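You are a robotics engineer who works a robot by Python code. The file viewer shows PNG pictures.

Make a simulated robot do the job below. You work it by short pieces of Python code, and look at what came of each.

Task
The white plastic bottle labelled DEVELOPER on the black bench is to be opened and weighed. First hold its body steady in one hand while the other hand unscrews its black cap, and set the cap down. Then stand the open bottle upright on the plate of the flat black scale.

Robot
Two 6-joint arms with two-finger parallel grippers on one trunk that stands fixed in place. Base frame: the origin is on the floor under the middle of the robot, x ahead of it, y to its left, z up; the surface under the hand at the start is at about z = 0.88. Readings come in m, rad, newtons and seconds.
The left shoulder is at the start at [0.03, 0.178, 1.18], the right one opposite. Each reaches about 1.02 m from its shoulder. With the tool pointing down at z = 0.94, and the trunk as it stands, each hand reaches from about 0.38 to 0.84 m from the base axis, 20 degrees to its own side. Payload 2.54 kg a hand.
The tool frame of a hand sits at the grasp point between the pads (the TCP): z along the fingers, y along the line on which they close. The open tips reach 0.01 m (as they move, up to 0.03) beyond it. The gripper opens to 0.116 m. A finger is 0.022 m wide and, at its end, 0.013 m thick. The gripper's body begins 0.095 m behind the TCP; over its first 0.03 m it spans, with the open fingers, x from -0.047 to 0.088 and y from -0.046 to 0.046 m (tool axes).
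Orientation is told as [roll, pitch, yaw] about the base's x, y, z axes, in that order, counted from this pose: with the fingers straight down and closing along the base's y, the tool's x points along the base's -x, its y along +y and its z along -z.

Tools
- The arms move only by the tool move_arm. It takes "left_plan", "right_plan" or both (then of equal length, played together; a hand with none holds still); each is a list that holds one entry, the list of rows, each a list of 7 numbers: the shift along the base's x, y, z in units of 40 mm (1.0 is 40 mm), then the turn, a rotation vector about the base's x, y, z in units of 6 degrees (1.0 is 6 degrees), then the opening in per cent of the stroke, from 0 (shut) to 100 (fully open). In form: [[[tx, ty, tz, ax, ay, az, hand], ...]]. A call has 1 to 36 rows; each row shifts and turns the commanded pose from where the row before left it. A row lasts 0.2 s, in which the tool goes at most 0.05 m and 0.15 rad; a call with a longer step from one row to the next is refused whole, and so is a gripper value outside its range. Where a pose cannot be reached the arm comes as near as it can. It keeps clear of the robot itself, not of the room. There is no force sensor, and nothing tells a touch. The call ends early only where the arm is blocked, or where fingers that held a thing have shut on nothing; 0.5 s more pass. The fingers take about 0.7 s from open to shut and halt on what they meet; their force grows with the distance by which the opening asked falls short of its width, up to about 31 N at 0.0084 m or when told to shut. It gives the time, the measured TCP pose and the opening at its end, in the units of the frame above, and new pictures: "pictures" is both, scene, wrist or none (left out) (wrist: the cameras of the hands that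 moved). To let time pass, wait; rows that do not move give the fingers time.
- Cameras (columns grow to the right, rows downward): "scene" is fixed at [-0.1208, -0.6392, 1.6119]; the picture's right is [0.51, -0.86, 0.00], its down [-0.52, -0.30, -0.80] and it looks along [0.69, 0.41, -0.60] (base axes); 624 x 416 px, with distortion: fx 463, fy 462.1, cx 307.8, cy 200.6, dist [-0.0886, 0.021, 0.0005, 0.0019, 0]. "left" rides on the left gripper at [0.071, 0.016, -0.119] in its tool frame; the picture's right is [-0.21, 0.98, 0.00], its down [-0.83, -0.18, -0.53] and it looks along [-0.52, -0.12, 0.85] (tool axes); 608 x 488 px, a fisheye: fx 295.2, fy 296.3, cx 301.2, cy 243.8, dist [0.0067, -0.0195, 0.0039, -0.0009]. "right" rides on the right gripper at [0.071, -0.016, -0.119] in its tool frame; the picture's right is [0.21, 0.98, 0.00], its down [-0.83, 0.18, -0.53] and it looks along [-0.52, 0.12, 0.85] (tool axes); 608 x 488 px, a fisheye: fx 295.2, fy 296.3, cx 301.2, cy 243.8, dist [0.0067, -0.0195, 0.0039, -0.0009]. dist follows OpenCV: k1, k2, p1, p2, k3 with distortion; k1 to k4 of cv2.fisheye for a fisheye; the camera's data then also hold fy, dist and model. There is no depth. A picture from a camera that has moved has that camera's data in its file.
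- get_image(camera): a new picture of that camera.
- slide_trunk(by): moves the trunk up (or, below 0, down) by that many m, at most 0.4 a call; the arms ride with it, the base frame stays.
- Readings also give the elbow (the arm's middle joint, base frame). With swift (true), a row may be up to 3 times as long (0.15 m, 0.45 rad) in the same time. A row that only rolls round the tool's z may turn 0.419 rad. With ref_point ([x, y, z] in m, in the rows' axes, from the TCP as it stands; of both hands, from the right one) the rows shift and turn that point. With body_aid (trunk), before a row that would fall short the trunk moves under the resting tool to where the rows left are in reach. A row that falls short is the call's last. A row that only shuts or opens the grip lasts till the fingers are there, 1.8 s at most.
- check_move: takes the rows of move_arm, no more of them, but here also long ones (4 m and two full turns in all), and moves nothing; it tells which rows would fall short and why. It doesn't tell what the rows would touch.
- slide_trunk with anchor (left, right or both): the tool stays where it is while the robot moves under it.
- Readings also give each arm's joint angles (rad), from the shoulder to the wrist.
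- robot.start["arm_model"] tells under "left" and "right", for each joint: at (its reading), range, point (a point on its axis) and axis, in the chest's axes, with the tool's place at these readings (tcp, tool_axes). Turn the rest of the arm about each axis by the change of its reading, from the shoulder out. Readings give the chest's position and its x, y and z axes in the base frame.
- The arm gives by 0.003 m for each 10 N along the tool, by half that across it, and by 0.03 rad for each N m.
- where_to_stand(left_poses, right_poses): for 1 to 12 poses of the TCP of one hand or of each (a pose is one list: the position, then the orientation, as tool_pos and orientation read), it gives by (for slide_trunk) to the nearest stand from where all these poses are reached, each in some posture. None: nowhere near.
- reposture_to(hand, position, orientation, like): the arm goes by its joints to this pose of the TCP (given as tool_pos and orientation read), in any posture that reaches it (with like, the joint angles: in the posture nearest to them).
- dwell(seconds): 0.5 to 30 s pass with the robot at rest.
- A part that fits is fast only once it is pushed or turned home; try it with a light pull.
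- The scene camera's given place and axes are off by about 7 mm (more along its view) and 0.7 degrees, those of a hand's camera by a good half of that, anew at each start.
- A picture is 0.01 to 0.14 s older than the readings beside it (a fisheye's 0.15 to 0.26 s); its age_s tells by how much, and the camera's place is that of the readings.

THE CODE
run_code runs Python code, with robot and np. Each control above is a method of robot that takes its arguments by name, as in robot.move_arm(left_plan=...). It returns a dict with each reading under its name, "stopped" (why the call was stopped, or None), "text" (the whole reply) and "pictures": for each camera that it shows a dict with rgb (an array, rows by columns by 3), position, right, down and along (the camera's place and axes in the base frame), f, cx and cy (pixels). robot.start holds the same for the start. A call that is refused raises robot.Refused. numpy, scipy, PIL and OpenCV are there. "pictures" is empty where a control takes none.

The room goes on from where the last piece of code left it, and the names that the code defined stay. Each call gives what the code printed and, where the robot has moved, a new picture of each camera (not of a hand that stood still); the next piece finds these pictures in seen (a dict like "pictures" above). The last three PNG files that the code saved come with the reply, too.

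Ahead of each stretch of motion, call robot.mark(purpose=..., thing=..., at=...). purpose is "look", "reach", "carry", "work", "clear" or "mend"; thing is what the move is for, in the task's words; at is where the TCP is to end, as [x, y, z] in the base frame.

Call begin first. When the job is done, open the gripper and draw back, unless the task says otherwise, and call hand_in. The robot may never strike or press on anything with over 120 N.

Request:
begin()

```text
The code runs in /workdir/runs/start0.
time: 0.0
left_tool_pos: [0.6142, -0.073, 1.3135]
left_orientation: [0.001, 0.001, 0.0]
left_grip_width: 0.1159
left_joint angles: [-0.405, 0.681, 0.0, 1.239, 0.0, 1.569, 0.405]
left_elbow: [0.234, 0.0889, 1.4573]
right_tool_pos: [0.3306, -0.4754, 1.2903]
right_orientation: [0.0, 0.001, -0.002]
right_grip_width: 0.1158
right_joint angles: [0.784, -0.021, 0.0, 1.553, 0.0, 1.569, -0.784]
right_elbow: [0.0247, -0.1755, 1.5324]
trunk travel left (down, up): [-0.228, 0.312]
chest position: [0.0039, -0.0015, 1.1784]
chest axes: [[1.0, 0.0, -0.0025], [0.0, 1.0, 0.0014], [0.0025, -0.0014, 1.0]]
at 0 s; pictures: scene, right, left
```

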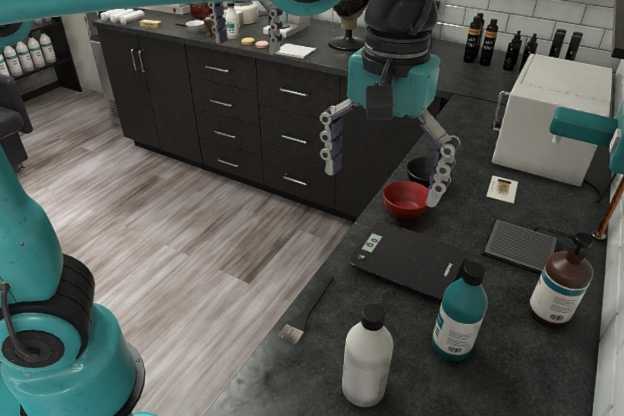

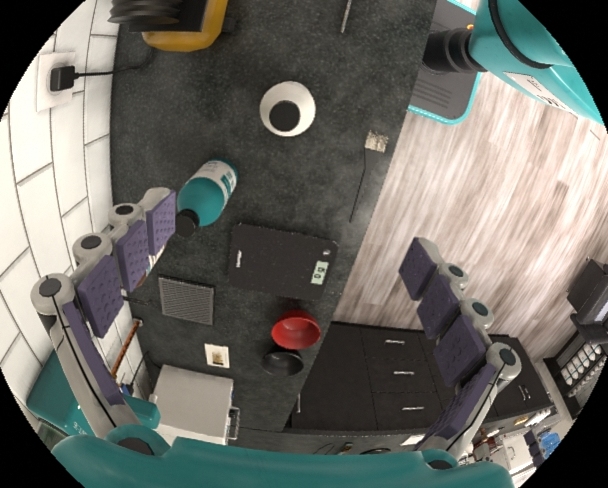

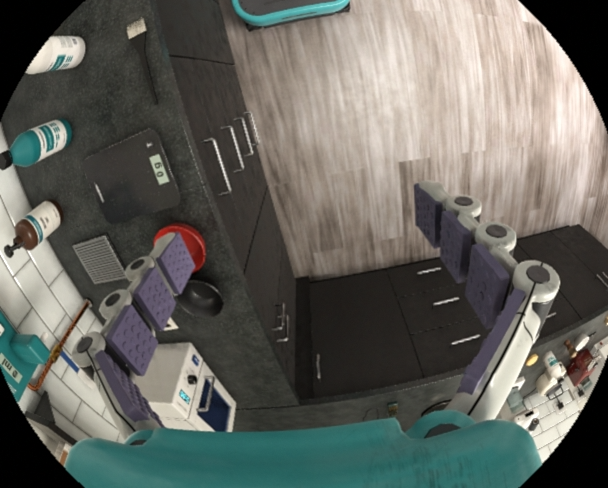

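```python
import numpy as np, cv2, json
from PIL import Image
s=robot.start
print(s.keys())
for k,v in s.items():
    if k not in('pictures','text'): print(k,v)
for n,p in s['pictures'].items():
    print(n,{k:(v if k!='rgb' else v.shape) for k,v in p.items()})
    im=Image.fromarray(np.array(p['rgb']).astype('uint8')); im.resize((im.width*2,im.height*2),Image.LANCZOS).save(f's_{n}.png')
print([m for m in dir(robot) if not m.startswith('_')])
```

```text
dict_keys(['stopped', 'text', 'time', 'left_tool_pos', 'left_orientation', 'left_grip_width', 'left_joint angles', 'left_elbow', 'right_tool_pos', 'right_orientation', 'right_grip_width', 'right_joint angles', 'right_elbow', 'trunk travel left (down, up)', 'chest position', 'chest axes', 'pictures', 'arm_model'])
stopped None
time 0.0
left_tool_pos [0.6142, -0.073, 1.3135]
left_orientation [0.001, 0.001, 0.0]
left_grip_width 0.1159
left_joint angles [-0.405, 0.681, 0.0, 1.239, 0.0, 1.569, 0.405]
left_elbow [0.234, 0.0889, 1.4573]
right_tool_pos [0.3306, -0.4754, 1.2903]
right_orientation [0.0, 0.001, -0.002]
right_grip_width 0.1158
right_joint angles [0.784, -0.021, 0.0, 1.553, 0.0, 1.569, -0.784]
right_elbow [0.0247, -0.1755, 1.5324]
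trunk travel left (down, up) [-0.228, 0.312]
chest position [0.0039, -0.0015, 1.1784]
chest axes [[1.0, 0.0, -0.0025], [0.0, 1.0, 0.0014], [0.0025, -0.0014, 1.0]]
arm_model {'left': {'at': [-0.40544, 0.68068, 0.0, 1.23849, -0.00017, 1.56923, 0.40544], 'range': [[-2.25147, 2.25147], [-0.90757, 1.46608], [0.0, 0.0], [0.48869, 2.9147], [-2.86234, 2.86234], [-2.00713, 2.00713], [-3.00197, 3.00197]], 'point': [[0.0274, 0.1795, -0.1626], [0.027, 0.1798, 0.0011], [0.0881, 0.1536, 0.0838], [0.2308, 0.0924, 0.2766], [0.514, -0.0291, 0.384], [0.6059, -0.0686, 0.3843], [0.6062, -0.0687, 0.3193]], 'axis': [[-0.0025, 0.0014, 1.0], [0.0, 0.0, 0.0], [0.0, 0.0, 0.0], [0.0, 0.0, 0.0], [-0.9189, 0.3944, -0.0029], [0.3944, 0.9189, 0.0], [-0.0041, 0.0018, 1.0]], 'slides': [False, False, False, False, False, False, False], 'tcp': [0.6069, -0.069, 0.1393], 'tool_axes': [[-1.0, 0.0, -0.0041], [0.0, 1.0, -0.0018], [0.0041, -0.0018, -1.0]]}, 'right': {'at': [0.78348, -0.02007, 0.0, 1.55264, 0.0007, 1.5694, -0.78348], 'range': [[-2.25147, 2.25147], [-0.90757, 1.46608], [0.0, 0.0], [0.48869, 2.9147], [-2.86234, 2.86234], [-2.00713, 2.00713], [-3.00197, 3.00197]], 'point': [[0.0274, -0.1767, -0.1621], [0.027, -0.1765, 0.0016], [0.0252, -0.1748, 0.1077], [0.0211, -0.171, 0.3551], [0.2523, -0.4013, 0.362], [0.3231, -0.4719, 0.3622], [0.3234, -0.472, 0.2972]], 'axis': [[0.0025, -0.0014, -1.0], [0.0, 0.0, 0.0], [0.0, 0.0, 0.0], [0.0, 0.0, 0.0], [0.7084, -0.7058, 0.0028], [0.7058, 0.7084, 0.0015], [0.0041, -0.0019, -1.0]], 'slides': [False, False, False, False, False, False, False], 'tcp': [0.3241, -0.4723, 0.1173], 'tool_axes': [[-1.0, 0.0001, -0.0041], [0.0001, 1.0, -0.0019], [0.0041, -0.0019, -1.0]]}}
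scene {'position': array([-0.1208, -0.6392,  1.6119]), 'right': array([ 0.5078, -0.8615,  0.    ]), 'down': array([-0.5165, -0.3044, -0.8004]), 'along': array([ 0.6895,  0.4064, -0.5995]), 'f': 463.0, 'cx': 307.8, 'cy': 200.6, 'fy': 462.1, 'dist': array([-0.0886,  0.021 ,  0.0005,  0.0019,  0.    ]), 'model': 'radial', 'age_s': 0.092, 'rgb': (416, 624, 3)}
right {'position': array([ 0.2606, -0.4924,  1.4111]), 'right': array([-0.2152,  0.9766,  0.0014]), 'down': array([0.8259, 0.1811, 0.534 ]), 'along': array([ 0.5212,  0.1161, -0.8455]), 'f': 295.2, 'cx': 301.2, 'cy': 243.8, 'fy': 296.3, 'dist': array([ 0.0067, -0.0195,  0.0039, -0.0009]), 'model': 'fisheye', 'age_s': 0.211, 'rgb': (488, 608, 3)}
left {'position': array([ 0.5433, -0.058 ,  1.4318]), 'right': array([2.153e-01, 9.765e-01, 6.000e-04]), 'down': array([ 0.8259, -0.1824,  0.5335]), 'along': array([ 0.5211, -0.1144, -0.8458]), 'f': 295.2, 'cx': 301.2, 'cy': 243.8, 'fy': 296.3, 'dist': array([ 0.0067, -0.0195,  0.0039, -0.0009]), 'model': 'fisheye', 'age_s': 0.201, 'rgb': (488, 608, 3)}
['Refused', 'start']
at 0 s; pictures: s_scene.png, s_right.png, s_left.png
```

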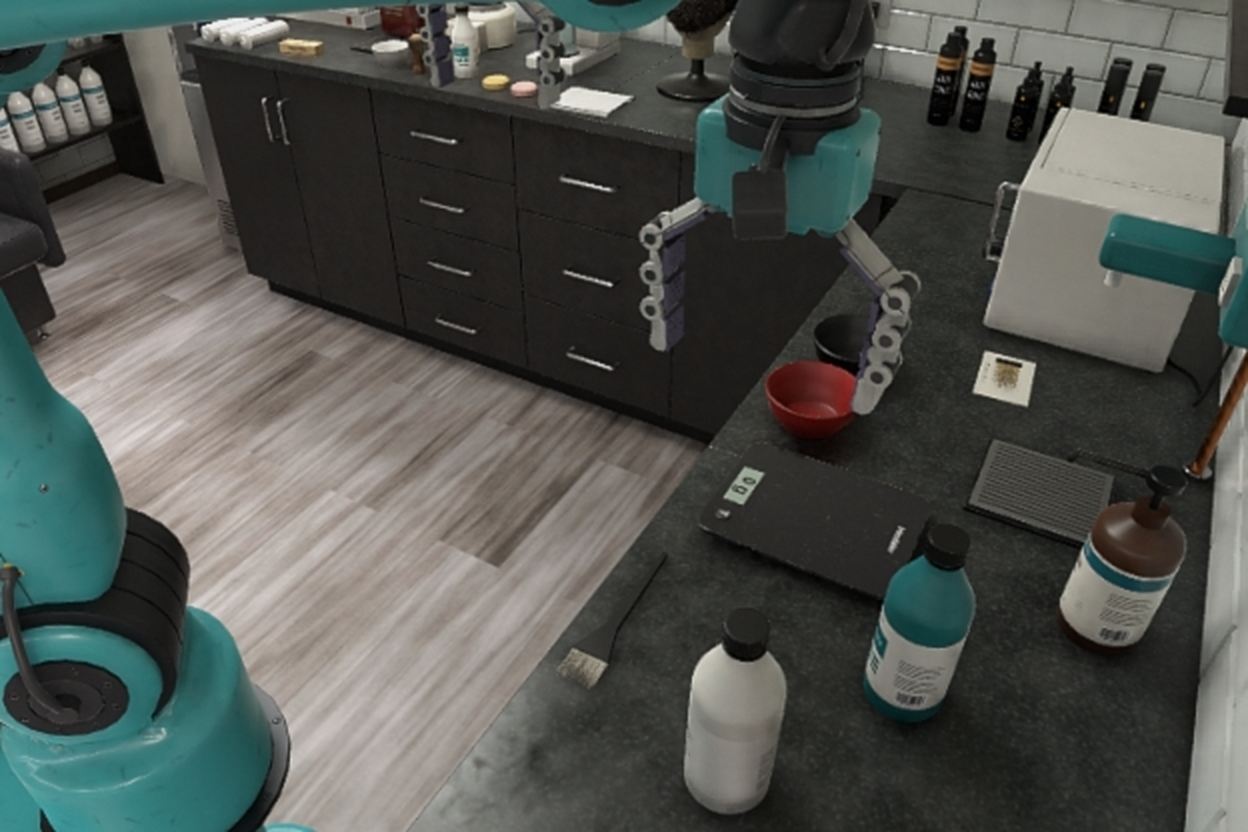

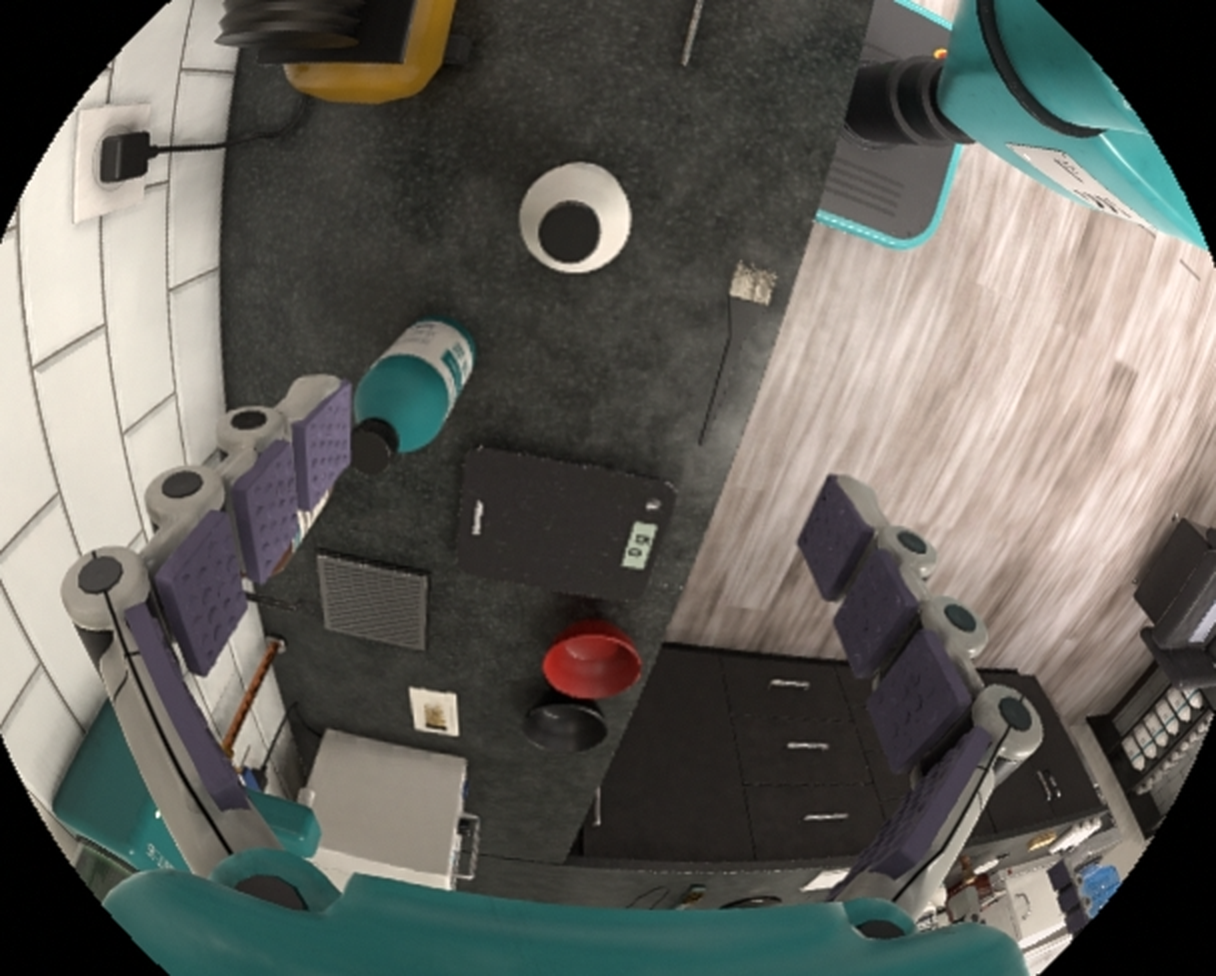

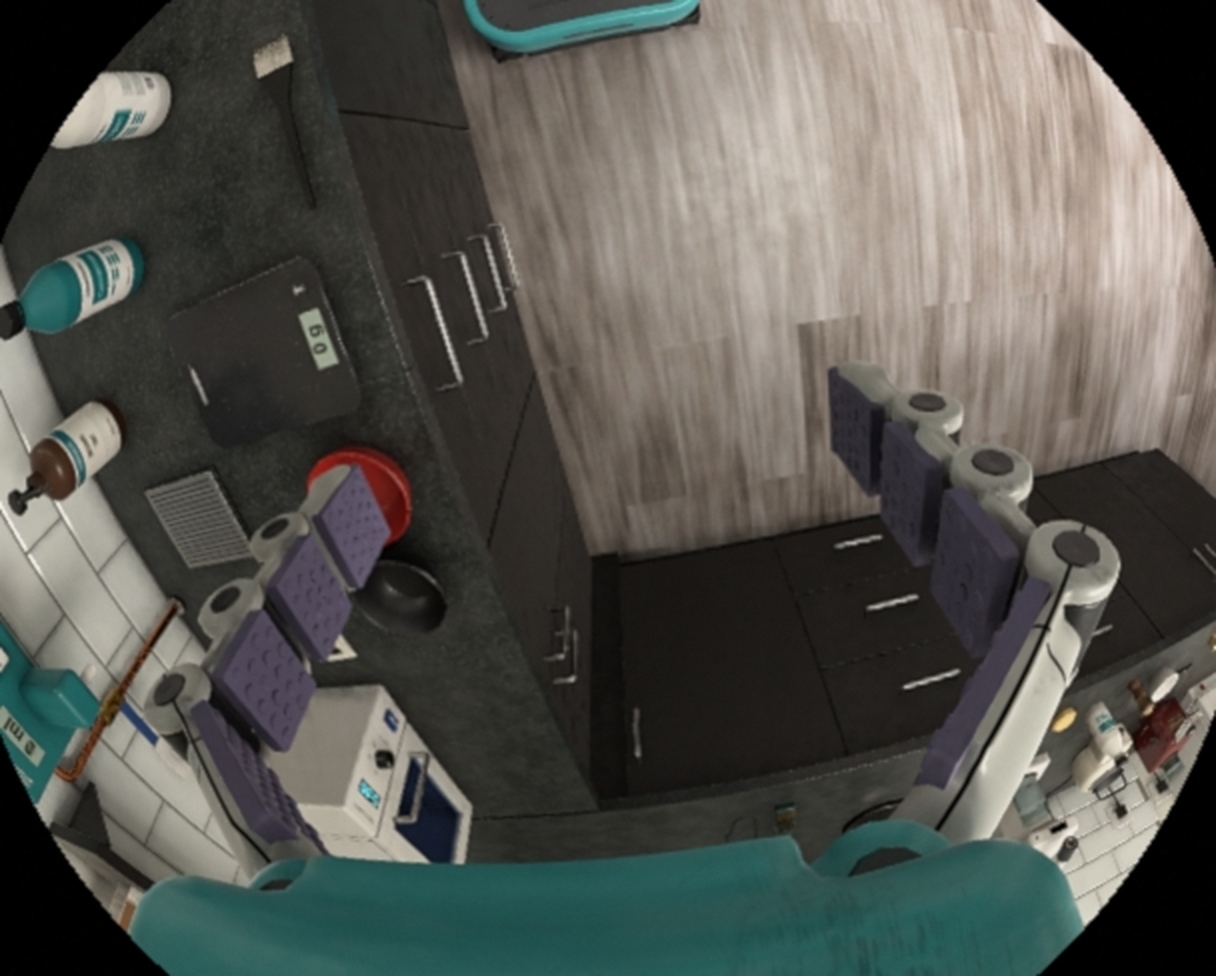

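```python
from scipy.spatial.transform import Rotation as Rot
from scipy.optimize import least_squares
def Kof(p): return np.array([[p['f'],0,p['cx']],[0,p.get('fy',p['f']),p['cy']],[0,0,1.]])
def Rc(p): return np.array([p['right'],p['down'],p['along']],float)
def ray(p,u,v):
    pt=np.array([[[u,v]]],float)
    if p['model']=='fisheye': n=cv2.fisheye.undistortPoints(pt,Kof(p),np.array(p['dist'],float))
    else: n=cv2.undistortPoints(pt,Kof(p),np.array(p['dist'],float))
    d=Rc(p).T@np.array([*n.ravel(),1.]); return np.array(p['position'],float),d/np.linalg.norm(d)
def proj(p,X):
    X=np.atleast_2d(np.array(X,float)); c=(X-p['position'])@Rc(p).T
    if p['model']=='fisheye':
        r=np.hypot(c[:,0],c[:,1]); th=np.arctan2(r,c[:,2]); k=p['dist']
        td=th*(1+k[0]*th**2+k[1]*th**4+k[2]*th**6+k[3]*th**8); s=td/np.maximum(r,1e-9)
        return np.c_[p['f']*c[:,0]*s+p['cx'],p['fy']*c[:,1]*s+p['cy']]
    return cv2.projectPoints(c.reshape(-1,1,3),np.zeros(3),np.zeros(3),Kof(p),np.array(p['dist'],float))[0].reshape(-1,2)
def onz(p,u,v,z):
    o,d=ray(p,u,v); return o+d*(z-o[2])/d[2]
def tri(obs):
    A=np.zeros((3,3));b=np.zeros(3);rs=[ray(*o) for o in obs]
    for o,d in rs:
        M=np.eye(3)-np.outer(d,d);A+=M;b+=M@o
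    X=np.linalg.solve(A,b); return X,[round(float(np.linalg.norm(np.cross(X-o,d))),4) for o,d in rs]
def crop(p,box,name,sc=6,gain=1.0,pts=None):
    im=np.array(p['rgb']).astype(float)/255; im=(np.clip(im**(1/gain),0,1)*255).astype('uint8')
    x0,y0,x1,y1=box; c=cv2.resize(im[y0:y1,x0:x1],None,fx=sc,fy=sc,interpolation=cv2.INTER_CUBIC)
    for x in range((x0//20+1)*20,x1,20):
        X=int((x-x0+.5)*sc); cv2.line(c,(X,0),(X,8),(255,255,0),1); cv2.putText(c,str(x),(X-12,20),0,.4,(255,255,0),1)
    for y in range((y0//20+1)*20,y1,20):
        Y=int((y-y0+.5)*sc); cv2.line(c,(0,Y),(8,Y),(255,255,0),1); cv2.putText(c,str(y),(10,Y+4),0,.4,(255,255,0),1)
    if pts is not None:
        for u,v in pts: cv2.circle(c,(int((u-x0+.5)*sc),int((v-y0+.5)*sc)),1,(255,0,0),-1)
    Image.fromarray(c).save(name)
np.set_printoptions(precision=4,suppress=True)
P0=s['pictures']
crop(P0['scene'],(320,210,510,416),'a.png',5,1.6)
crop(P0['right'],(160,60,360,320),'b.png',4,1.6)
crop(P0['left'],(0,20,200,240),'c.png',5,1.4)
```

```text
at 0 s; pictures: a.png, b.png, c.png
```

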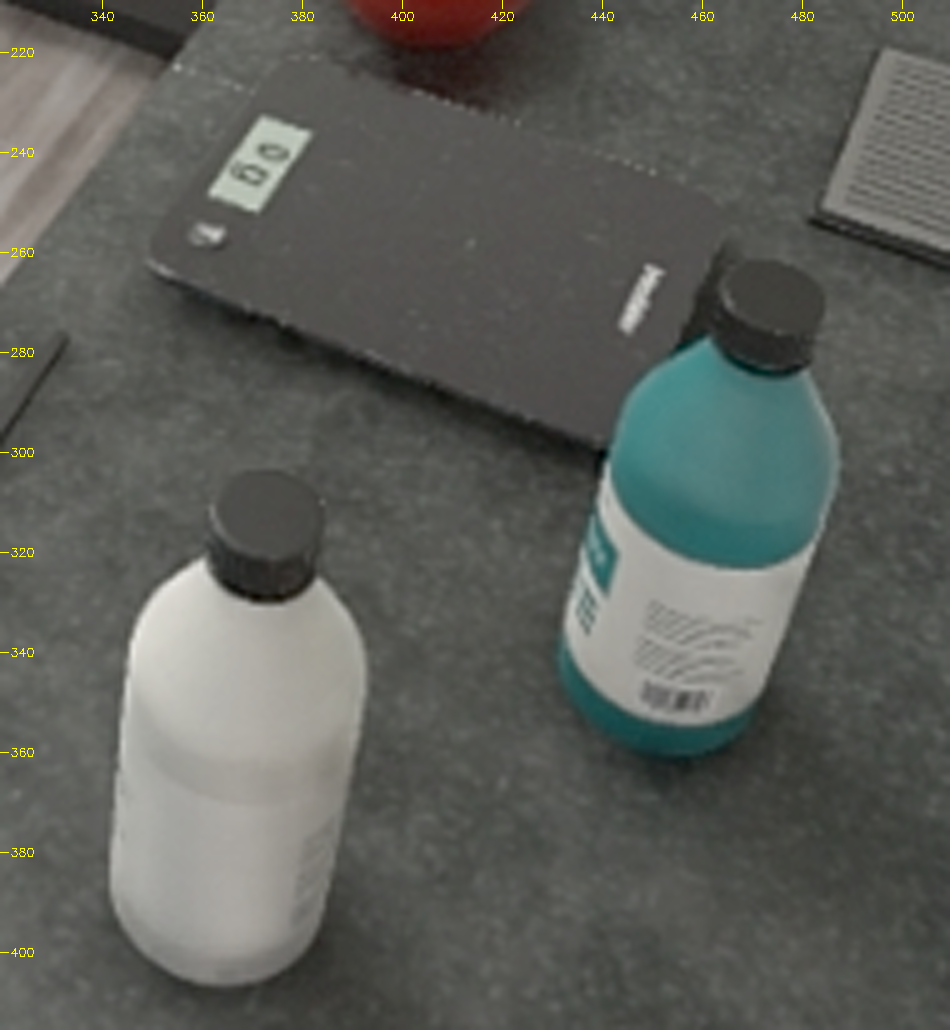

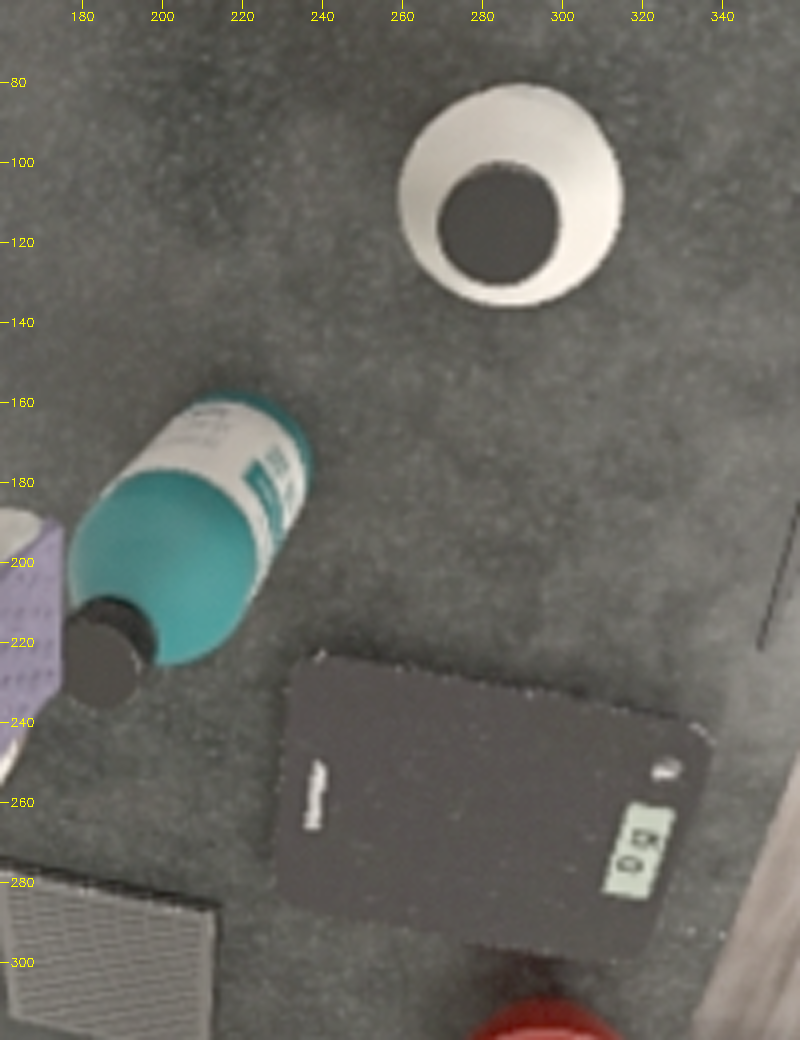

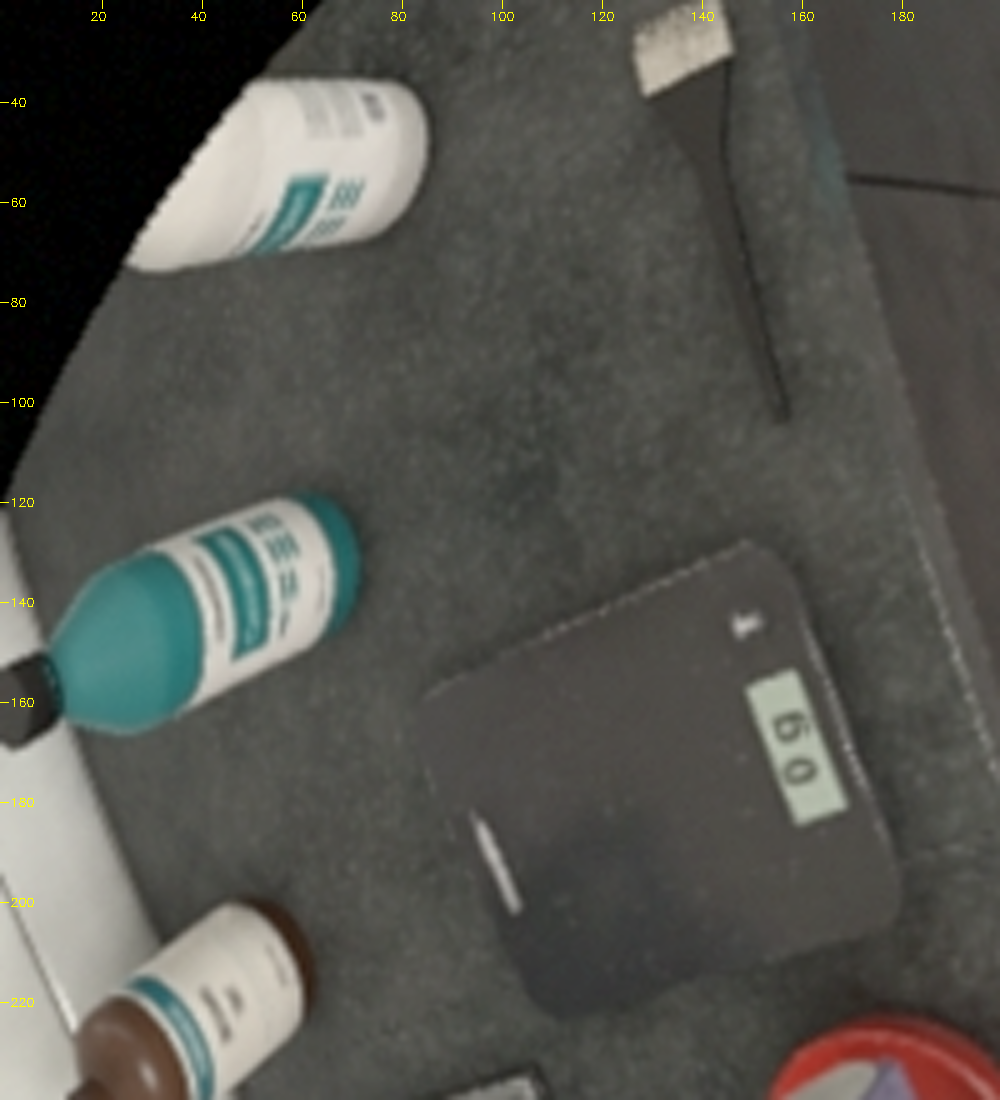

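```python
S,Rr,L=P0['scene'],P0['right'],P0['left']
def a(x,y): return (S,320+x/5-.5,210+y/5-.5)
def b(x,y): return (Rr,160+x/4-.5,60+y/4-.5)
def c(x,y): return (L,0+x/5-.5,20+y/5-.5)
print('cap top',tri([a(268,513),b(499,224)]))
print('teal cap top',tri([a(772,297),b(101,667)]))
for nm,o in dict(d1=[a(265,116),b(648,901),c(848,807)],d2=[a(313,132),b(603,892),c(797,826)],d3=[a(258,213),b(628,802),c(746,687)],d4=[a(209,195),b(675,810),c(795,669)],btn=[a(207,235),b(667,769),c(745,625)],logo=[a(641,298),b(316,795),c(497,865)],brush=[a(65,333),b(763,650),c(783,420)]).items():
    print(nm,tri(o),tri(o[1:]),tri(o[:2]))
z=0.897
for o in [a(145,262),a(295,50),a(735,205),b(295,650),b(720,725),b(640,968),b(268,903),c(765,530),c(910,915),c(535,1025),c(410,700)]:
    print(onz(*o,z))
print('edge')
for o in [(S,210,410),(S,300,292),(Rr,408,105),(Rr,335,310),(L,175,70),(L,250,290)]: print(onz(*o,0.88))
print('wall')
for o in [(S,595,400),(S,605,250),(Rr,112,120),(Rr,113,190)]: print(onz(*o,0.88))
print('yellow',[onz(Rr,*o,0.88) for o in [(145,38),(180,50),(215,42),(234,25)]])
print('stick',onz(Rr,343,31,.88),'brush',onz(Rr,376,141,.88))
print('bowl',tri([(S,407,195),(Rr,296,331)]))
print('pump',tri([(S,584,239),(L,9,251)]))
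```

```text
cap top (array([ 0.3062, -0.4995,  1.0799]), [0.0014, 0.0014])
teal cap top (array([ 0.4689, -0.6044,  1.0811]), [0.0016, 0.0016])
d1 (array([ 0.665 , -0.3547,  0.9054]), [0.0035, 0.0026, 0.001]) (array([ 0.6658, -0.3555,  0.9072]), [0.0009, 0.0009]) (array([ 0.6816, -0.3484,  0.8874]), [0.0022, 0.0022])
d2 (array([ 0.6651, -0.38  ,  0.9057]), [0.0039, 0.0022, 0.0018]) (array([ 0.6664, -0.3816,  0.906 ]), [0.0001, 0.0001]) (array([ 0.6709, -0.3775,  0.8985]), [0.0029, 0.0029])
d3 (array([ 0.604 , -0.3803,  0.9035]), [0.0041, 0.0028, 0.0013]) (array([ 0.6054, -0.3822,  0.9033]), [0.0007, 0.0007]) (array([ 0.6089, -0.378 ,  0.8968]), [0.0034, 0.0034])
d4 (array([ 0.604 , -0.3556,  0.9034]), [0.0037, 0.002, 0.0017]) (array([ 0.6051, -0.3568,  0.9042]), [0.0002, 0.0002]) (array([ 0.6123, -0.3515,  0.8925]), [0.0025, 0.0025])
btn (array([ 0.5786, -0.3674,  0.9059]), [0.0048, 0.0015, 0.0033]) (array([ 0.58  , -0.369 ,  0.9071]), [0.0009, 0.0009]) (array([ 0.5859, -0.3631,  0.8946]), [0.0027, 0.0027])
logo (array([ 0.6356, -0.544 ,  0.9051]), [0.0025, 0.0014, 0.0012]) (array([ 0.6365, -0.5453,  0.9049]), [0.0, 0.0]) (array([ 0.6341, -0.5437,  0.9059]), [0.0019, 0.0019])
brush (array([ 0.509 , -0.3334,  0.8877]), [0.0036, 0.0024, 0.0013]) (array([ 0.5101, -0.3347,  0.8887]), [0.0006, 0.0006]) (array([ 0.516 , -0.3289,  0.8763]), [0.0024, 0.0024])
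[ 0.5533 -0.3454  0.897 ]
[ 0.7227 -0.3427  0.897 ]
[ 0.7212 -0.5609  0.897 ]
[ 0.5564 -0.5659  0.897 ]
[ 0.5534 -0.3464  0.897 ]
[ 0.7266 -0.3443  0.897 ]
[ 0.7259 -0.5673  0.897 ]
[ 0.5484 -0.3526  0.897 ]
[ 0.7198 -0.3523  0.897 ]
[ 0.7183 -0.5761  0.897 ]
[ 0.5491 -0.5634  0.897 ]
edge
[ 0.1359 -0.2983  0.88  ]
[ 0.4374 -0.2911  0.88  ]
[ 0.2575 -0.2943  0.88  ]
[ 0.763 -0.293  0.88 ]
[ 0.4602 -0.2801  0.88  ]
[ 0.9885 -0.2869  0.88  ]
wall
[ 0.4776 -0.8593  0.88  ]
[ 0.9105 -0.8503  0.88  ]
[ 0.3832 -0.8538  0.88  ]
[ 0.5404 -0.8553  0.88  ]
yellow [array([ 0.2166, -0.7934,  0.88  ]), array([ 0.2397, -0.7156,  0.88  ]), array([ 0.2207, -0.652 ,  0.88  ]), array([ 0.186 , -0.6246,  0.88  ])]
stick [ 0.1614 -0.4415  0.88  ] brush [ 0.3409 -0.333   0.88  ]
bowl (array([ 0.7755, -0.3897,  0.9561]), [0.0011, 0.0011])
pump (array([ 0.6364, -0.7559,  1.0818]), [0.0014, 0.0014])
at 0 s; pictures: none, as the robot has not moved
```

```python
def sil(oL,oR):
    pass
def axis_dist(o,xy):
    p,d=ray(*o); t=((np.array(xy)-p[:2])@d[:2])/(d[:2]@d[:2]); X=p+t*d
    sg=np.sign(d[0]*(X[1]-xy[1])-d[1]*(X[0]-xy[0]))
    return round(float(X[2]),4),round(float(sg*np.linalg.norm(X[:2]-xy)),4)
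xyS=onz(*a(268,513),1.08)[:2]; print(xyS, onz(*b(499,224),1.08), onz(*b(511,195),1.01))
for o in [a(211,510),a(325,520),a(207,555),a(318,570),a(170,582),a(145,610),a(131,645),a(122,720),a(114,800),a(110,870),a(340,598),a(360,635),a(367,675),a(357,740),a(343,820),a(328,895)]:
    print(axis_dist(o,xyS))
print('bottom front',onz(*a(222,985),.884),np.linalg.norm(onz(*a(222,985),.884)[:2]-xyS))
print('cap d',np.linalg.norm(onz(*b(438,224),1.08)-onz(*b(560,224),1.08)),np.linalg.norm(onz(*b(499,162),1.08)-onz(*b(499,286),1.08)))
print('body d',np.linalg.norm(onz(*b(399,195),1.012)-onz(*b(623,195),1.012)),np.linalg.norm(onz(*b(515,84),1.012)-onz(*b(508,306),1.012)))
def ring(xy,z,r,n=60):
    t=np.linspace(0,2*np.pi,n,endpoint=False); return np.c_[xy[0]+r*np.cos(t),xy[1]+r*np.sin(t),np.full(n,z)]
pts=np.vstack([ring(xyS,1.08,.0168),ring(xyS,1.06,.0168),ring(xyS,1.012,.037),ring(xyS,.888,.037)])
crop(S,(320,290,420,416),'a.png',8,1.5,proj(S,pts))
crop(L,(20,25,95,85),'c.png',12,1.0)
```

```text
[ 0.3054 -0.4982] [ 0.3068 -0.5008  1.08  ] [ 0.306  -0.5006  1.01  ]
(1.078, 0.0165)
(1.0817, -0.0165)
(1.0573, 0.0162)
(1.0589, -0.0168)
(1.043, 0.0263)
(1.0287, 0.0331)
(1.0108, 0.0364)
(0.9711, 0.0373)
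(0.9255, 0.0377)
(0.8825, 0.0371)
(1.0485, -0.0245)
(1.0339, -0.0322)
(1.016, -0.0364)
(0.9823, -0.0372)
(0.9377, -0.0377)
(0.8921, -0.0376)
bottom front [ 0.2707 -0.5163  0.884 ] 0.03913974253883484
cap d 0.033535208189036984 0.03528956548537414
body d 0.07379783541171206 0.07591389321250556
at 0 s; pictures: a.png, c.png
```

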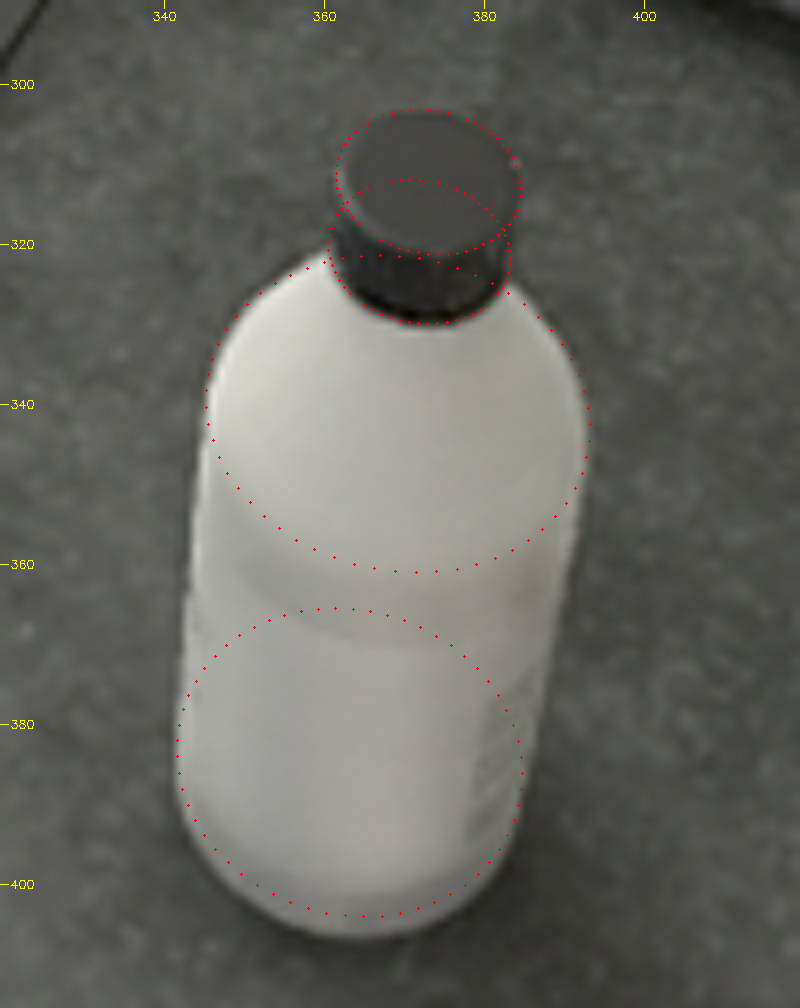

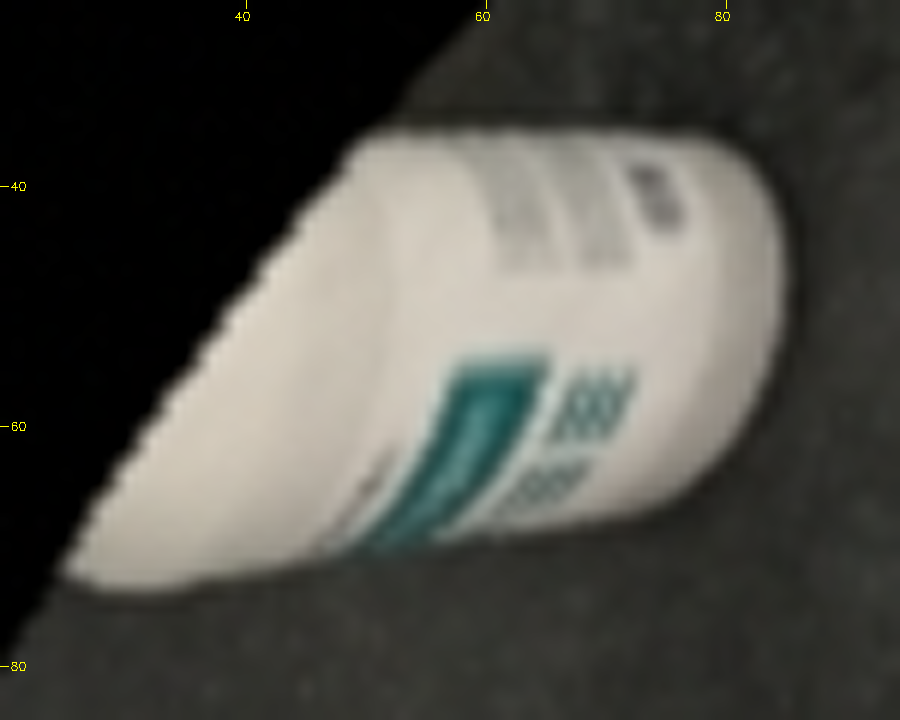

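```python
from scipy.spatial.transform import Slerp
R0=np.diag([-1.,1,-1])
def Rof(o): return Rot.from_euler('xyz',o).as_matrix()@R0
def ori(R): return Rot.from_matrix(R@R0).as_euler('xyz')
def side(az,el): return Rof([0,-np.radians(90-el),np.radians(az)])
def rz(a): return Rot.from_rotvec([0,0,a]).as_matrix()
AM=s['arm_model']; CP=np.array(s['chest position']); CA=np.array(s['chest axes']).T
def fk(h,q):
    m=AM[h]; ax=[np.array(x,float) for x in m['axis']]; pt=[np.array(x,float) for x in m['point']]
    ax[1]=ax[5].copy(); ax[3]=ax[5].copy()
    R=np.eye(3); t=np.zeros(3); out=[]
    for i in range(7):
        out.append(CA@(R@pt[i]+t)+CP)
        Ri=Rot.from_rotvec(ax[i]*(q[i]-m['at'][i])).as_matrix()
        t=t+R@(pt[i]-Ri@pt[i]); R=R@Ri
    return CA@(R@np.array(m['tcp'])+t)+CP, CA@R@np.array(m['tool_axes']).T, np.array(out)
def ik(h,p,R,q0):
    idx=[0,1,3,4,5,6]
    def f(x):
        q=np.zeros(7);q[idx]=x;P,Q,_=fk(h,q)
        return np.r_[P-p,0.3*Rot.from_matrix(Q@R.T).as_rotvec()]
    r=least_squares(f,np.array(q0)[idx]); q=np.zeros(7);q[idx]=r.x; return q,r.cost
def rows_from(p0,Ra,poses):
    rows=[];p=np.array(p0,float);R=Ra
    for P,Q,g in poses:
        rows.append([*((np.array(P)-p)/.04),*(Rot.from_matrix(Q@R.T).as_rotvec()/np.radians(6)),g]);p=np.array(P);R=Q
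    return [[float(x) for x in r] for r in rows]
qL=s['left_joint angles'];qR=s['right_joint angles']
B=np.array([0.306,-0.4998])
for az in(-70,-80,-90,-100):
  for el in (10,20,30):
    q,c_=ik('left',np.r_[B,.97],side(az,el),[-1,.7,0,1.9,-.8,-.5,.8]); o=fk('left',q)[2]
    print(az,el,q.round(2),round(c_,6),'elbow',o[3].round(3),'wrist',o[5].round(3))
for az in(-45,-60,-75,-90):
  for el in (10,20,30):
    q,c_=ik('left',np.r_[.636,-.465,.992],side(az,el),[-1,.7,0,1.9,-.8,-.5,.8]); o=fk('left',q)[2]
    print('scale',az,el,q.round(2),round(c_,6),'elbow',o[3].round(3),'wrist',o[5].round(3))
q,c_=ik('right',np.r_[B,1.09],R0,qR);print(q,fk('right',q)[2])
```

```text
-70 10 [-1.17  0.96  0.    2.29 -0.06 -1.15  0.01] 0.0 elbow [ 0.144 -0.088  1.383] wrist [ 0.223 -0.273  1.013]
-70 20 [-1.17  0.87  0.    2.29 -0.06 -0.9   0.02] 0.0 elbow [ 0.137 -0.071  1.407] wrist [ 0.227 -0.283  1.054]
-70 30 [-1.17  0.81  0.    2.26 -0.08 -0.63  0.04] 0.0 elbow [ 0.131 -0.058  1.423] wrist [ 0.233 -0.3    1.093]
-80 10 [-1.08  0.97  0.    2.26 -0.34 -1.15  0.09] 0.0 elbow [ 0.167 -0.079  1.38 ] wrist [ 0.264 -0.262  1.013]
-80 20 [-1.09  0.88  0.    2.27 -0.37 -0.9   0.13] 0.0 elbow [ 0.157 -0.064  1.404] wrist [ 0.266 -0.273  1.054]
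-80 30 [-1.1   0.82  0.    2.24 -0.43 -0.65  0.2 ] 0.0 elbow [ 0.148 -0.053  1.42 ] wrist [ 0.269 -0.291  1.093]
-90 10 [-1.01  0.99  0.    2.2  -0.61 -1.15  0.17] 0.0 elbow [ 0.189 -0.072  1.373] wrist [ 0.306 -0.259  1.013]
-90 20 [-1.02  0.91  0.    2.21 -0.67 -0.92  0.24] 0.0 elbow [ 0.177 -0.06   1.397] wrist [ 0.306 -0.27   1.054]
-90 30 [-1.04  0.85  0.    2.18 -0.77 -0.68  0.36] 0.0 elbow [ 0.166 -0.051  1.413] wrist [ 0.306 -0.288  1.093]
-100 10 [-0.95  1.03  0.    2.11 -0.88 -1.16  0.27] 0.0 elbow [ 0.208 -0.068  1.361] wrist [ 0.348 -0.262  1.013]
-100 20 [-0.96  0.95  0.    2.12 -0.95 -0.95  0.36] 0.0 elbow [ 0.196 -0.058  1.385] wrist [ 0.346 -0.273  1.054]
-100 30 [-0.98  0.89  0.    2.1  -1.09 -0.74  0.51] 0.0 elbow [ 0.183 -0.051  1.401] wrist [ 0.343 -0.291  1.093]
scale -45 10 [-0.83  1.18  0.    1.72  0.06 -0.81 -0.03] 0.0 elbow [ 0.252 -0.062  1.315] wrist [ 0.465 -0.294  1.035]
scale -45 20 [-0.83  1.12  0.    1.71  0.07 -0.56 -0.05] 0.0 elbow [ 0.247 -0.056  1.333] wrist [ 0.473 -0.302  1.076]
scale -45 30 [-0.83  1.1   0.    1.64  0.12 -0.3  -0.09] 0.0 elbow [ 0.244 -0.053  1.341] wrist [ 0.486 -0.315  1.115]
scale -60 10 [-0.73  1.2   0.    1.68 -0.43 -0.83  0.24] 0.0 elbow [ 0.276 -0.042  1.308] wrist [ 0.515 -0.256  1.035]
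scale -60 20 [-0.74  1.14  0.    1.67 -0.54 -0.6   0.35] 0.0 elbow [ 0.269 -0.038  1.327] wrist [ 0.521 -0.266  1.076]
scale -60 30 [-0.74  1.12  0.    1.6  -0.81 -0.37  0.62] 0.0 elbow [ 0.265 -0.037  1.334] wrist [ 0.53  -0.281  1.115]
scale -75 10 [-0.65  1.28  0.    1.52 -0.89 -0.89  0.53] 0.0 elbow [ 0.301 -0.026  1.282] wrist [ 0.574 -0.232  1.035]
scale -75 20 [-0.66  1.22  0.    1.52 -1.07 -0.71  0.69] 0.0 elbow [ 0.294 -0.025  1.301] wrist [ 0.576 -0.243  1.076]
scale -75 30 [-0.67  1.2   0.    1.46 -1.39 -0.55  1.  ] 0.0 elbow [ 0.288 -0.027  1.309] wrist [ 0.581 -0.26   1.115]
scale -90 10 [-0.59  1.44  0.    1.21 -1.29 -1.02  0.82] 0.0 elbow [ 0.323 -0.016  1.227] wrist [ 0.636 -0.224  1.035]
scale -90 20 [-0.6   1.38  0.    1.22 -1.49 -0.89  0.98] 0.0 elbow [ 0.318 -0.017  1.248] wrist [ 0.636 -0.235  1.076]
scale -90 30 [-0.62  1.35  0.    1.16 -1.75 -0.8   1.22] 0.0 elbow [ 0.312 -0.022  1.256] wrist [ 0.636 -0.253  1.115]
[ 0.8638  0.1262  0.      1.8967 -0.0002  1.0805 -0.8635] [[ 0.0309 -0.178   1.016 ]
 [ 0.0309 -0.178   1.1797]
 [ 0.0396 -0.1881  1.285 ]
 [ 0.0598 -0.2119  1.5305]
 [ 0.2487 -0.4328  1.3821]
 [ 0.306  -0.4999  1.3349]
 [ 0.306  -0.4998  1.2699]]
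at 0 s; pictures: none, as the robot has not moved
```

```python
RL=side(-85,20); dL=RL[:,2]
GL=np.r_[B,0.972]
preL=GL-0.095*dL
qL1,_=ik('left',preL,RL,[-1,.9,0,2.2,-.5,-.9,.2])
preR=np.r_[B,1.145]
yaw0=-3.68
qR1,_=ik('right',preR,rz(yaw0)@R0,[.86,.1,0,1.8,0,1.1,2.8])
print(qL1,qR1,preL)
def ease(n,ramp=3):
    w=np.array([min(1,(i+1)/(ramp+1),(n-i)/(ramp+1)) for i in range(n)]); return np.cumsum(w)/w.sum()
n=29; T=ease(n)
pl=[];pr=[]
pL0=np.array(s['left_tool_pos']);pR0=np.array(s['right_tool_pos'])
off=pL0-fk('left',qL)[0]; print(off, pR0-fk('right',qR)[0])
for t in T:
    P,Q,o=fk('left',np.array(qL)*(1-t)+qL1*t); pl.append((P+off*(1-t),Q,100))
    pr.append((pR0*(1-t)+preR*t,rz(yaw0*t)@R0,100-45*t))
    print(P.round(3),Q[:,2].round(2),o[5].round(3))
rl=rows_from(pL0,Rof(s['left_orientation']),pl); rr=rows_from(pR0,Rof(s['right_orientation']),pr)
print(max(np.linalg.norm(r[3:6]) for r in rr)*np.radians(6))
print(robot.check_move(left_plan=[rl],right_plan=[rr])['text'])
```

```text
[-0.9691  0.6868  0.      2.5313 -0.5865 -0.9896  0.1591] [ 0.8637  0.0609  0.      1.8269 -0.0001  1.2157  2.8165] [ 0.2982 -0.4109  1.0045]
[ 0.0029 -0.0025 -0.0022] [ 0.0026 -0.0012 -0.0042]
[ 0.614 -0.074  1.311] [ 0.01  0.   -1.  ] [ 0.611 -0.074  1.556]
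[ 0.62  -0.081  1.3  ] [ 0.04  0.   -1.  ] [ 0.61  -0.081  1.545]
[ 0.629 -0.092  1.286] [ 0.08 -0.   -1.  ] [ 0.609 -0.092  1.53 ]
[ 0.639 -0.107  1.266] [ 0.13 -0.01 -0.99] [ 0.606 -0.106  1.509]
[ 0.647 -0.123  1.247] [ 0.19 -0.01 -0.98] [ 0.602 -0.119  1.488]
[ 0.654 -0.138  1.229] [ 0.24 -0.02 -0.97] [ 0.596 -0.132  1.467]
[ 0.659 -0.155  1.211] [ 0.28 -0.04 -0.96] [ 0.589 -0.145  1.446]
[ 0.662 -0.172  1.194] [ 0.33 -0.06 -0.94] [ 0.581 -0.156  1.425]
[ 0.663 -0.189  1.177] [ 0.37 -0.09 -0.92] [ 0.572 -0.167  1.403]
[ 0.662 -0.206  1.161] [ 0.41 -0.12 -0.9 ] [ 0.562 -0.177  1.383]
[ 0.66  -0.224  1.145] [ 0.44 -0.16 -0.88] [ 0.551 -0.186  1.362]
[ 0.654 -0.242  1.131] [ 0.47 -0.2  -0.86] [ 0.539 -0.194  1.341]
[ 0.647 -0.261  1.116] [ 0.49 -0.24 -0.84] [ 0.526 -0.202  1.321]
[ 0.637 -0.279  1.103] [ 0.51 -0.29 -0.81] [ 0.512 -0.208  1.301]
[ 0.625 -0.297  1.09 ] [ 0.52 -0.34 -0.78] [ 0.498 -0.213  1.282]
[ 0.61  -0.314  1.077] [ 0.52 -0.4  -0.76] [ 0.482 -0.217  1.263]
[ 0.593 -0.331  1.066] [ 0.52 -0.45 -0.73] [ 0.466 -0.22   1.244]
[ 0.573 -0.346  1.055] [ 0.5  -0.51 -0.7 ] [ 0.45  -0.222  1.226]
[ 0.551 -0.361  1.045] [ 0.48 -0.57 -0.67] [ 0.432 -0.223  1.209]
[ 0.527 -0.374  1.036] [ 0.46 -0.62 -0.64] [ 0.415 -0.222  1.192]
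[ 0.501 -0.386  1.028] [ 0.42 -0.68 -0.6 ] [ 0.397 -0.22   1.175]
[ 0.473 -0.396  1.021] [ 0.38 -0.73 -0.57] [ 0.379 -0.218  1.16 ]
[ 0.443 -0.404  1.015] [ 0.34 -0.78 -0.53] [ 0.361 -0.214  1.145]
[ 0.412 -0.41   1.01 ] [ 0.29 -0.82 -0.49] [ 0.342 -0.208  1.131]
[ 0.38  -0.413  1.007] [ 0.23 -0.86 -0.45] [ 0.324 -0.202  1.118]
[ 0.348 -0.414  1.005] [ 0.17 -0.9  -0.41] [ 0.305 -0.195  1.105]
[ 0.323 -0.413  1.004] [ 0.13 -0.92 -0.38] [ 0.292 -0.188  1.097]
[ 0.306 -0.412  1.004] [ 0.1  -0.93 -0.35] [ 0.283 -0.184  1.091]
[ 0.298 -0.411  1.004] [ 0.08 -0.94 -0.34] [ 0.278 -0.182  1.088]
0.141538461538462
left hand would fall short: row 29 (row 29: joint 3 at its end (1 is at the shoulder); short by 0.009 m and 0.017 rad; the last pose is in reach with the trunk moved by -0.05 m; with body_aid the robot looks for a place from which the rows are in reach)
at 0 s; pictures: scene
```

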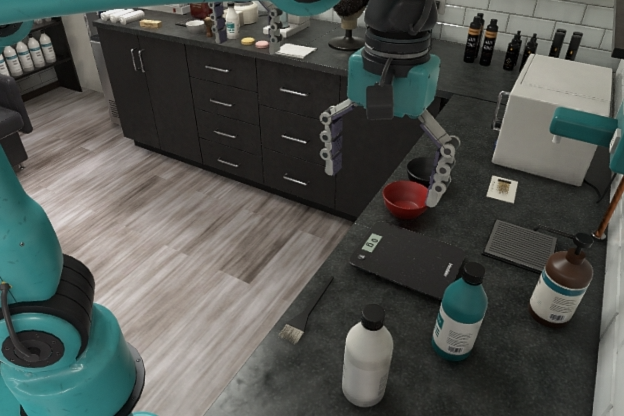

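```python
RL=side(-86,25); dL=RL[:,2]
GL=np.r_[B,0.974]
preL=GL-0.085*dL+[0,0,0.01]
qL1,_=ik('left',preL,RL,[-1,.9,0,2.2,-.5,-.9,.2]); print(qL1,preL)
def bez(Ps,t):
    Ps=[np.array(p,float) for p in Ps]
    while len(Ps)>1: Ps=[u*(1-t)+v*t for u,v in zip(Ps,Ps[1:])]
    return Ps[0]
pl=[]
for t in T:
    P=bez([pL0,[.54,-.20,1.22],[.36,-.36,1.09],preL],t)
    q=np.array(qL)*(1-t)+qL1*t
    def f(x):
        qq=q.copy();qq[[0,1,3]]=x; return fk('left',qq)[0]+off*(1-t)-P
    q[[0,1,3]]=least_squares(f,q[[0,1,3]]).x
    _,Q,o=fk('left',q); pl.append((P,Q,100)); print(P.round(3),q.round(2),round(q[1]+q[3],2),o[5].round(3))
rl=rows_from(pL0,Rof(s['left_orientation']),pl)
print(robot.check_move(left_plan=[rl],right_plan=[rr])['text'])
ext=rows_from(preL,RL,[(preL*.5+GL*.5,RL,100),(GL,RL,100)])
exr=rows_from(preR,R0,[(preR-[0,0,.025],R0,55),(preR-[0,0,.055],R0,55)])
print(robot.check_move(left_plan=[rl+ext],right_plan=[rr+exr])['text'])
```

```text
[-0.9812  0.632   0.      2.485  -0.6616 -0.8229  0.2499] [ 0.3006 -0.423   1.0199]
[ 0.612 -0.077  1.311] [-0.41  0.67  0.    1.27 -0.01  1.55  0.4 ] 1.93 [ 0.606 -0.075  1.558]
[ 0.608 -0.084  1.305] [-0.43  0.64  0.    1.33 -0.02  1.5   0.4 ] 1.96 [ 0.597 -0.083  1.552]
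[ 0.6   -0.095  1.297] [-0.46  0.6   0.    1.41 -0.04  1.43  0.4 ] 2.0 [ 0.582 -0.095  1.543]
[ 0.59  -0.11   1.286] [-0.5   0.55  0.    1.51 -0.06  1.34  0.39] 2.06 [ 0.56  -0.111  1.531]
[ 0.579 -0.126  1.274] [-0.54  0.5   0.    1.61 -0.09  1.25  0.38] 2.11 [ 0.538 -0.125  1.518]
[ 0.567 -0.141  1.262] [-0.58  0.46  0.    1.7  -0.11  1.16  0.38] 2.16 [ 0.515 -0.137  1.504]
[ 0.555 -0.157  1.25 ] [-0.62  0.42  0.    1.79 -0.14  1.06  0.37] 2.21 [ 0.492 -0.148  1.489]
[ 0.542 -0.172  1.238] [-0.65  0.38  0.    1.88 -0.17  0.97  0.37] 2.26 [ 0.469 -0.158  1.474]
[ 0.529 -0.188  1.226] [-0.69  0.35  0.    1.96 -0.19  0.88  0.36] 2.3 [ 0.446 -0.166  1.458]
[ 0.515 -0.204  1.213] [-0.73  0.32  0.    2.03 -0.22  0.79  0.35] 2.35 [ 0.424 -0.172  1.441]
[ 0.502 -0.219  1.201] [-0.76  0.3   0.    2.1  -0.24  0.7   0.35] 2.4 [ 0.404 -0.178  1.424]
[ 0.487 -0.234  1.189] [-0.8   0.28  0.    2.16 -0.27  0.6   0.34] 2.44 [ 0.384 -0.182  1.407]
[ 0.473 -0.25   1.176] [-0.83  0.27  0.    2.22 -0.29  0.51  0.34] 2.49 [ 0.366 -0.185  1.39 ]
[ 0.459 -0.265  1.164] [-0.85  0.26  0.    2.28 -0.32  0.42  0.33] 2.54 [ 0.35  -0.188  1.372]
[ 0.445 -0.279  1.152] [-0.88  0.26  0.    2.33 -0.34  0.33  0.32] 2.58 [ 0.335 -0.189  1.354]
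[ 0.431 -0.294  1.14 ] [-0.9   0.26  0.    2.37 -0.37  0.24  0.32] 2.63 [ 0.323 -0.191  1.336]
[ 0.417 -0.308  1.128] [-0.92  0.27  0.    2.41 -0.39  0.14  0.31] 2.67 [ 0.311 -0.192  1.318]
[ 0.403 -0.321  1.116] [-0.94  0.28  0.    2.44 -0.42  0.05  0.31] 2.72 [ 0.302 -0.193  1.3  ]
[ 0.39  -0.335  1.104] [-0.95  0.3   0.    2.46 -0.45 -0.04  0.3 ] 2.76 [ 0.294 -0.193  1.282]
[ 0.377 -0.347  1.093] [-0.97  0.32  0.    2.48 -0.47 -0.13  0.29] 2.81 [ 0.288 -0.194  1.264]
[ 0.364 -0.36   1.082] [-0.98  0.35  0.    2.5  -0.5  -0.22  0.29] 2.85 [ 0.284 -0.195  1.246]
[ 0.352 -0.371  1.072] [-0.98  0.39  0.    2.51 -0.52 -0.32  0.28] 2.9 [ 0.281 -0.196  1.228]
[ 0.341 -0.382  1.061] [-0.99  0.42  0.    2.52 -0.55 -0.41  0.28] 2.94 [ 0.279 -0.197  1.21 ]
[ 0.331 -0.393  1.051] [-0.99  0.46  0.    2.52 -0.57 -0.5   0.27] 2.98 [ 0.278 -0.198  1.191]
[ 0.321 -0.402  1.042] [-0.99  0.51  0.    2.51 -0.6  -0.59  0.26] 3.02 [ 0.279 -0.199  1.172]
[ 0.312 -0.411  1.033] [-0.99  0.56  0.    2.51 -0.62 -0.68  0.26] 3.06 [ 0.281 -0.2    1.153]
[ 0.306 -0.417  1.026] [-0.98  0.59  0.    2.5  -0.64 -0.75  0.25] 3.09 [ 0.283 -0.201  1.138]
[ 0.302 -0.421  1.022] [-0.98  0.62  0.    2.49 -0.66 -0.8   0.25] 3.11 [ 0.284 -0.201  1.128]
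[ 0.301 -0.423  1.02 ] [-0.98  0.63  0.    2.49 -0.66 -0.82  0.25] 3.12 [ 0.285 -0.201  1.123]
every row is in reach
every row is in reach
at 0 s; pictures: scene
```

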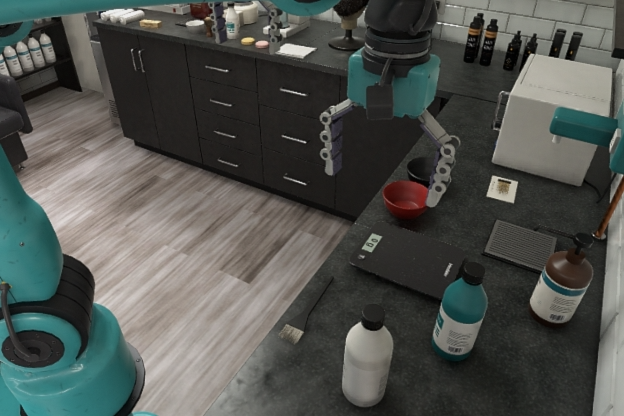

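```python
robot.mark(purpose="reach",thing="white plastic bottle labelled DEVELOPER",at=[float(x) for x in preL])
r=robot.move_arm(left_plan=[rl],right_plan=[rr])
print(r['text'])
```

```text
time: 7.3
left_tool_pos: [0.2984, -0.4217, 1.0211]
left_orientation: [-0.005, -1.135, -1.499]
left_grip_width: 0.1159
left_joint angles: [-0.979, 0.764, 0.0, 2.803, 0.822, 0.667, -0.939]
left_elbow: [0.1657, -0.0254, 1.4299]
right_tool_pos: [0.3064, -0.4974, 1.1484]
right_orientation: [0.002, -0.003, 2.609]
right_grip_width: 0.0638
right_joint angles: [0.857, 0.065, 0.0, 2.005, -0.003, 1.571, 2.819]
right_elbow: [0.0451, -0.1985, 1.5303]
left joints allow a turn about the tool's z of: [2.094, -3.84]
right joints allow a turn about the tool's z of: [0.175, -5.76]
trunk travel left (down, up): [-0.228, 0.312]
chest position: [0.0025, -0.0022, 1.1785]
chest axes: [[1.0, 0.0, -0.0017], [0.0, 1.0, 0.002], [0.0017, -0.002, 1.0]]
at 7 s; pictures: scene, right, left
```

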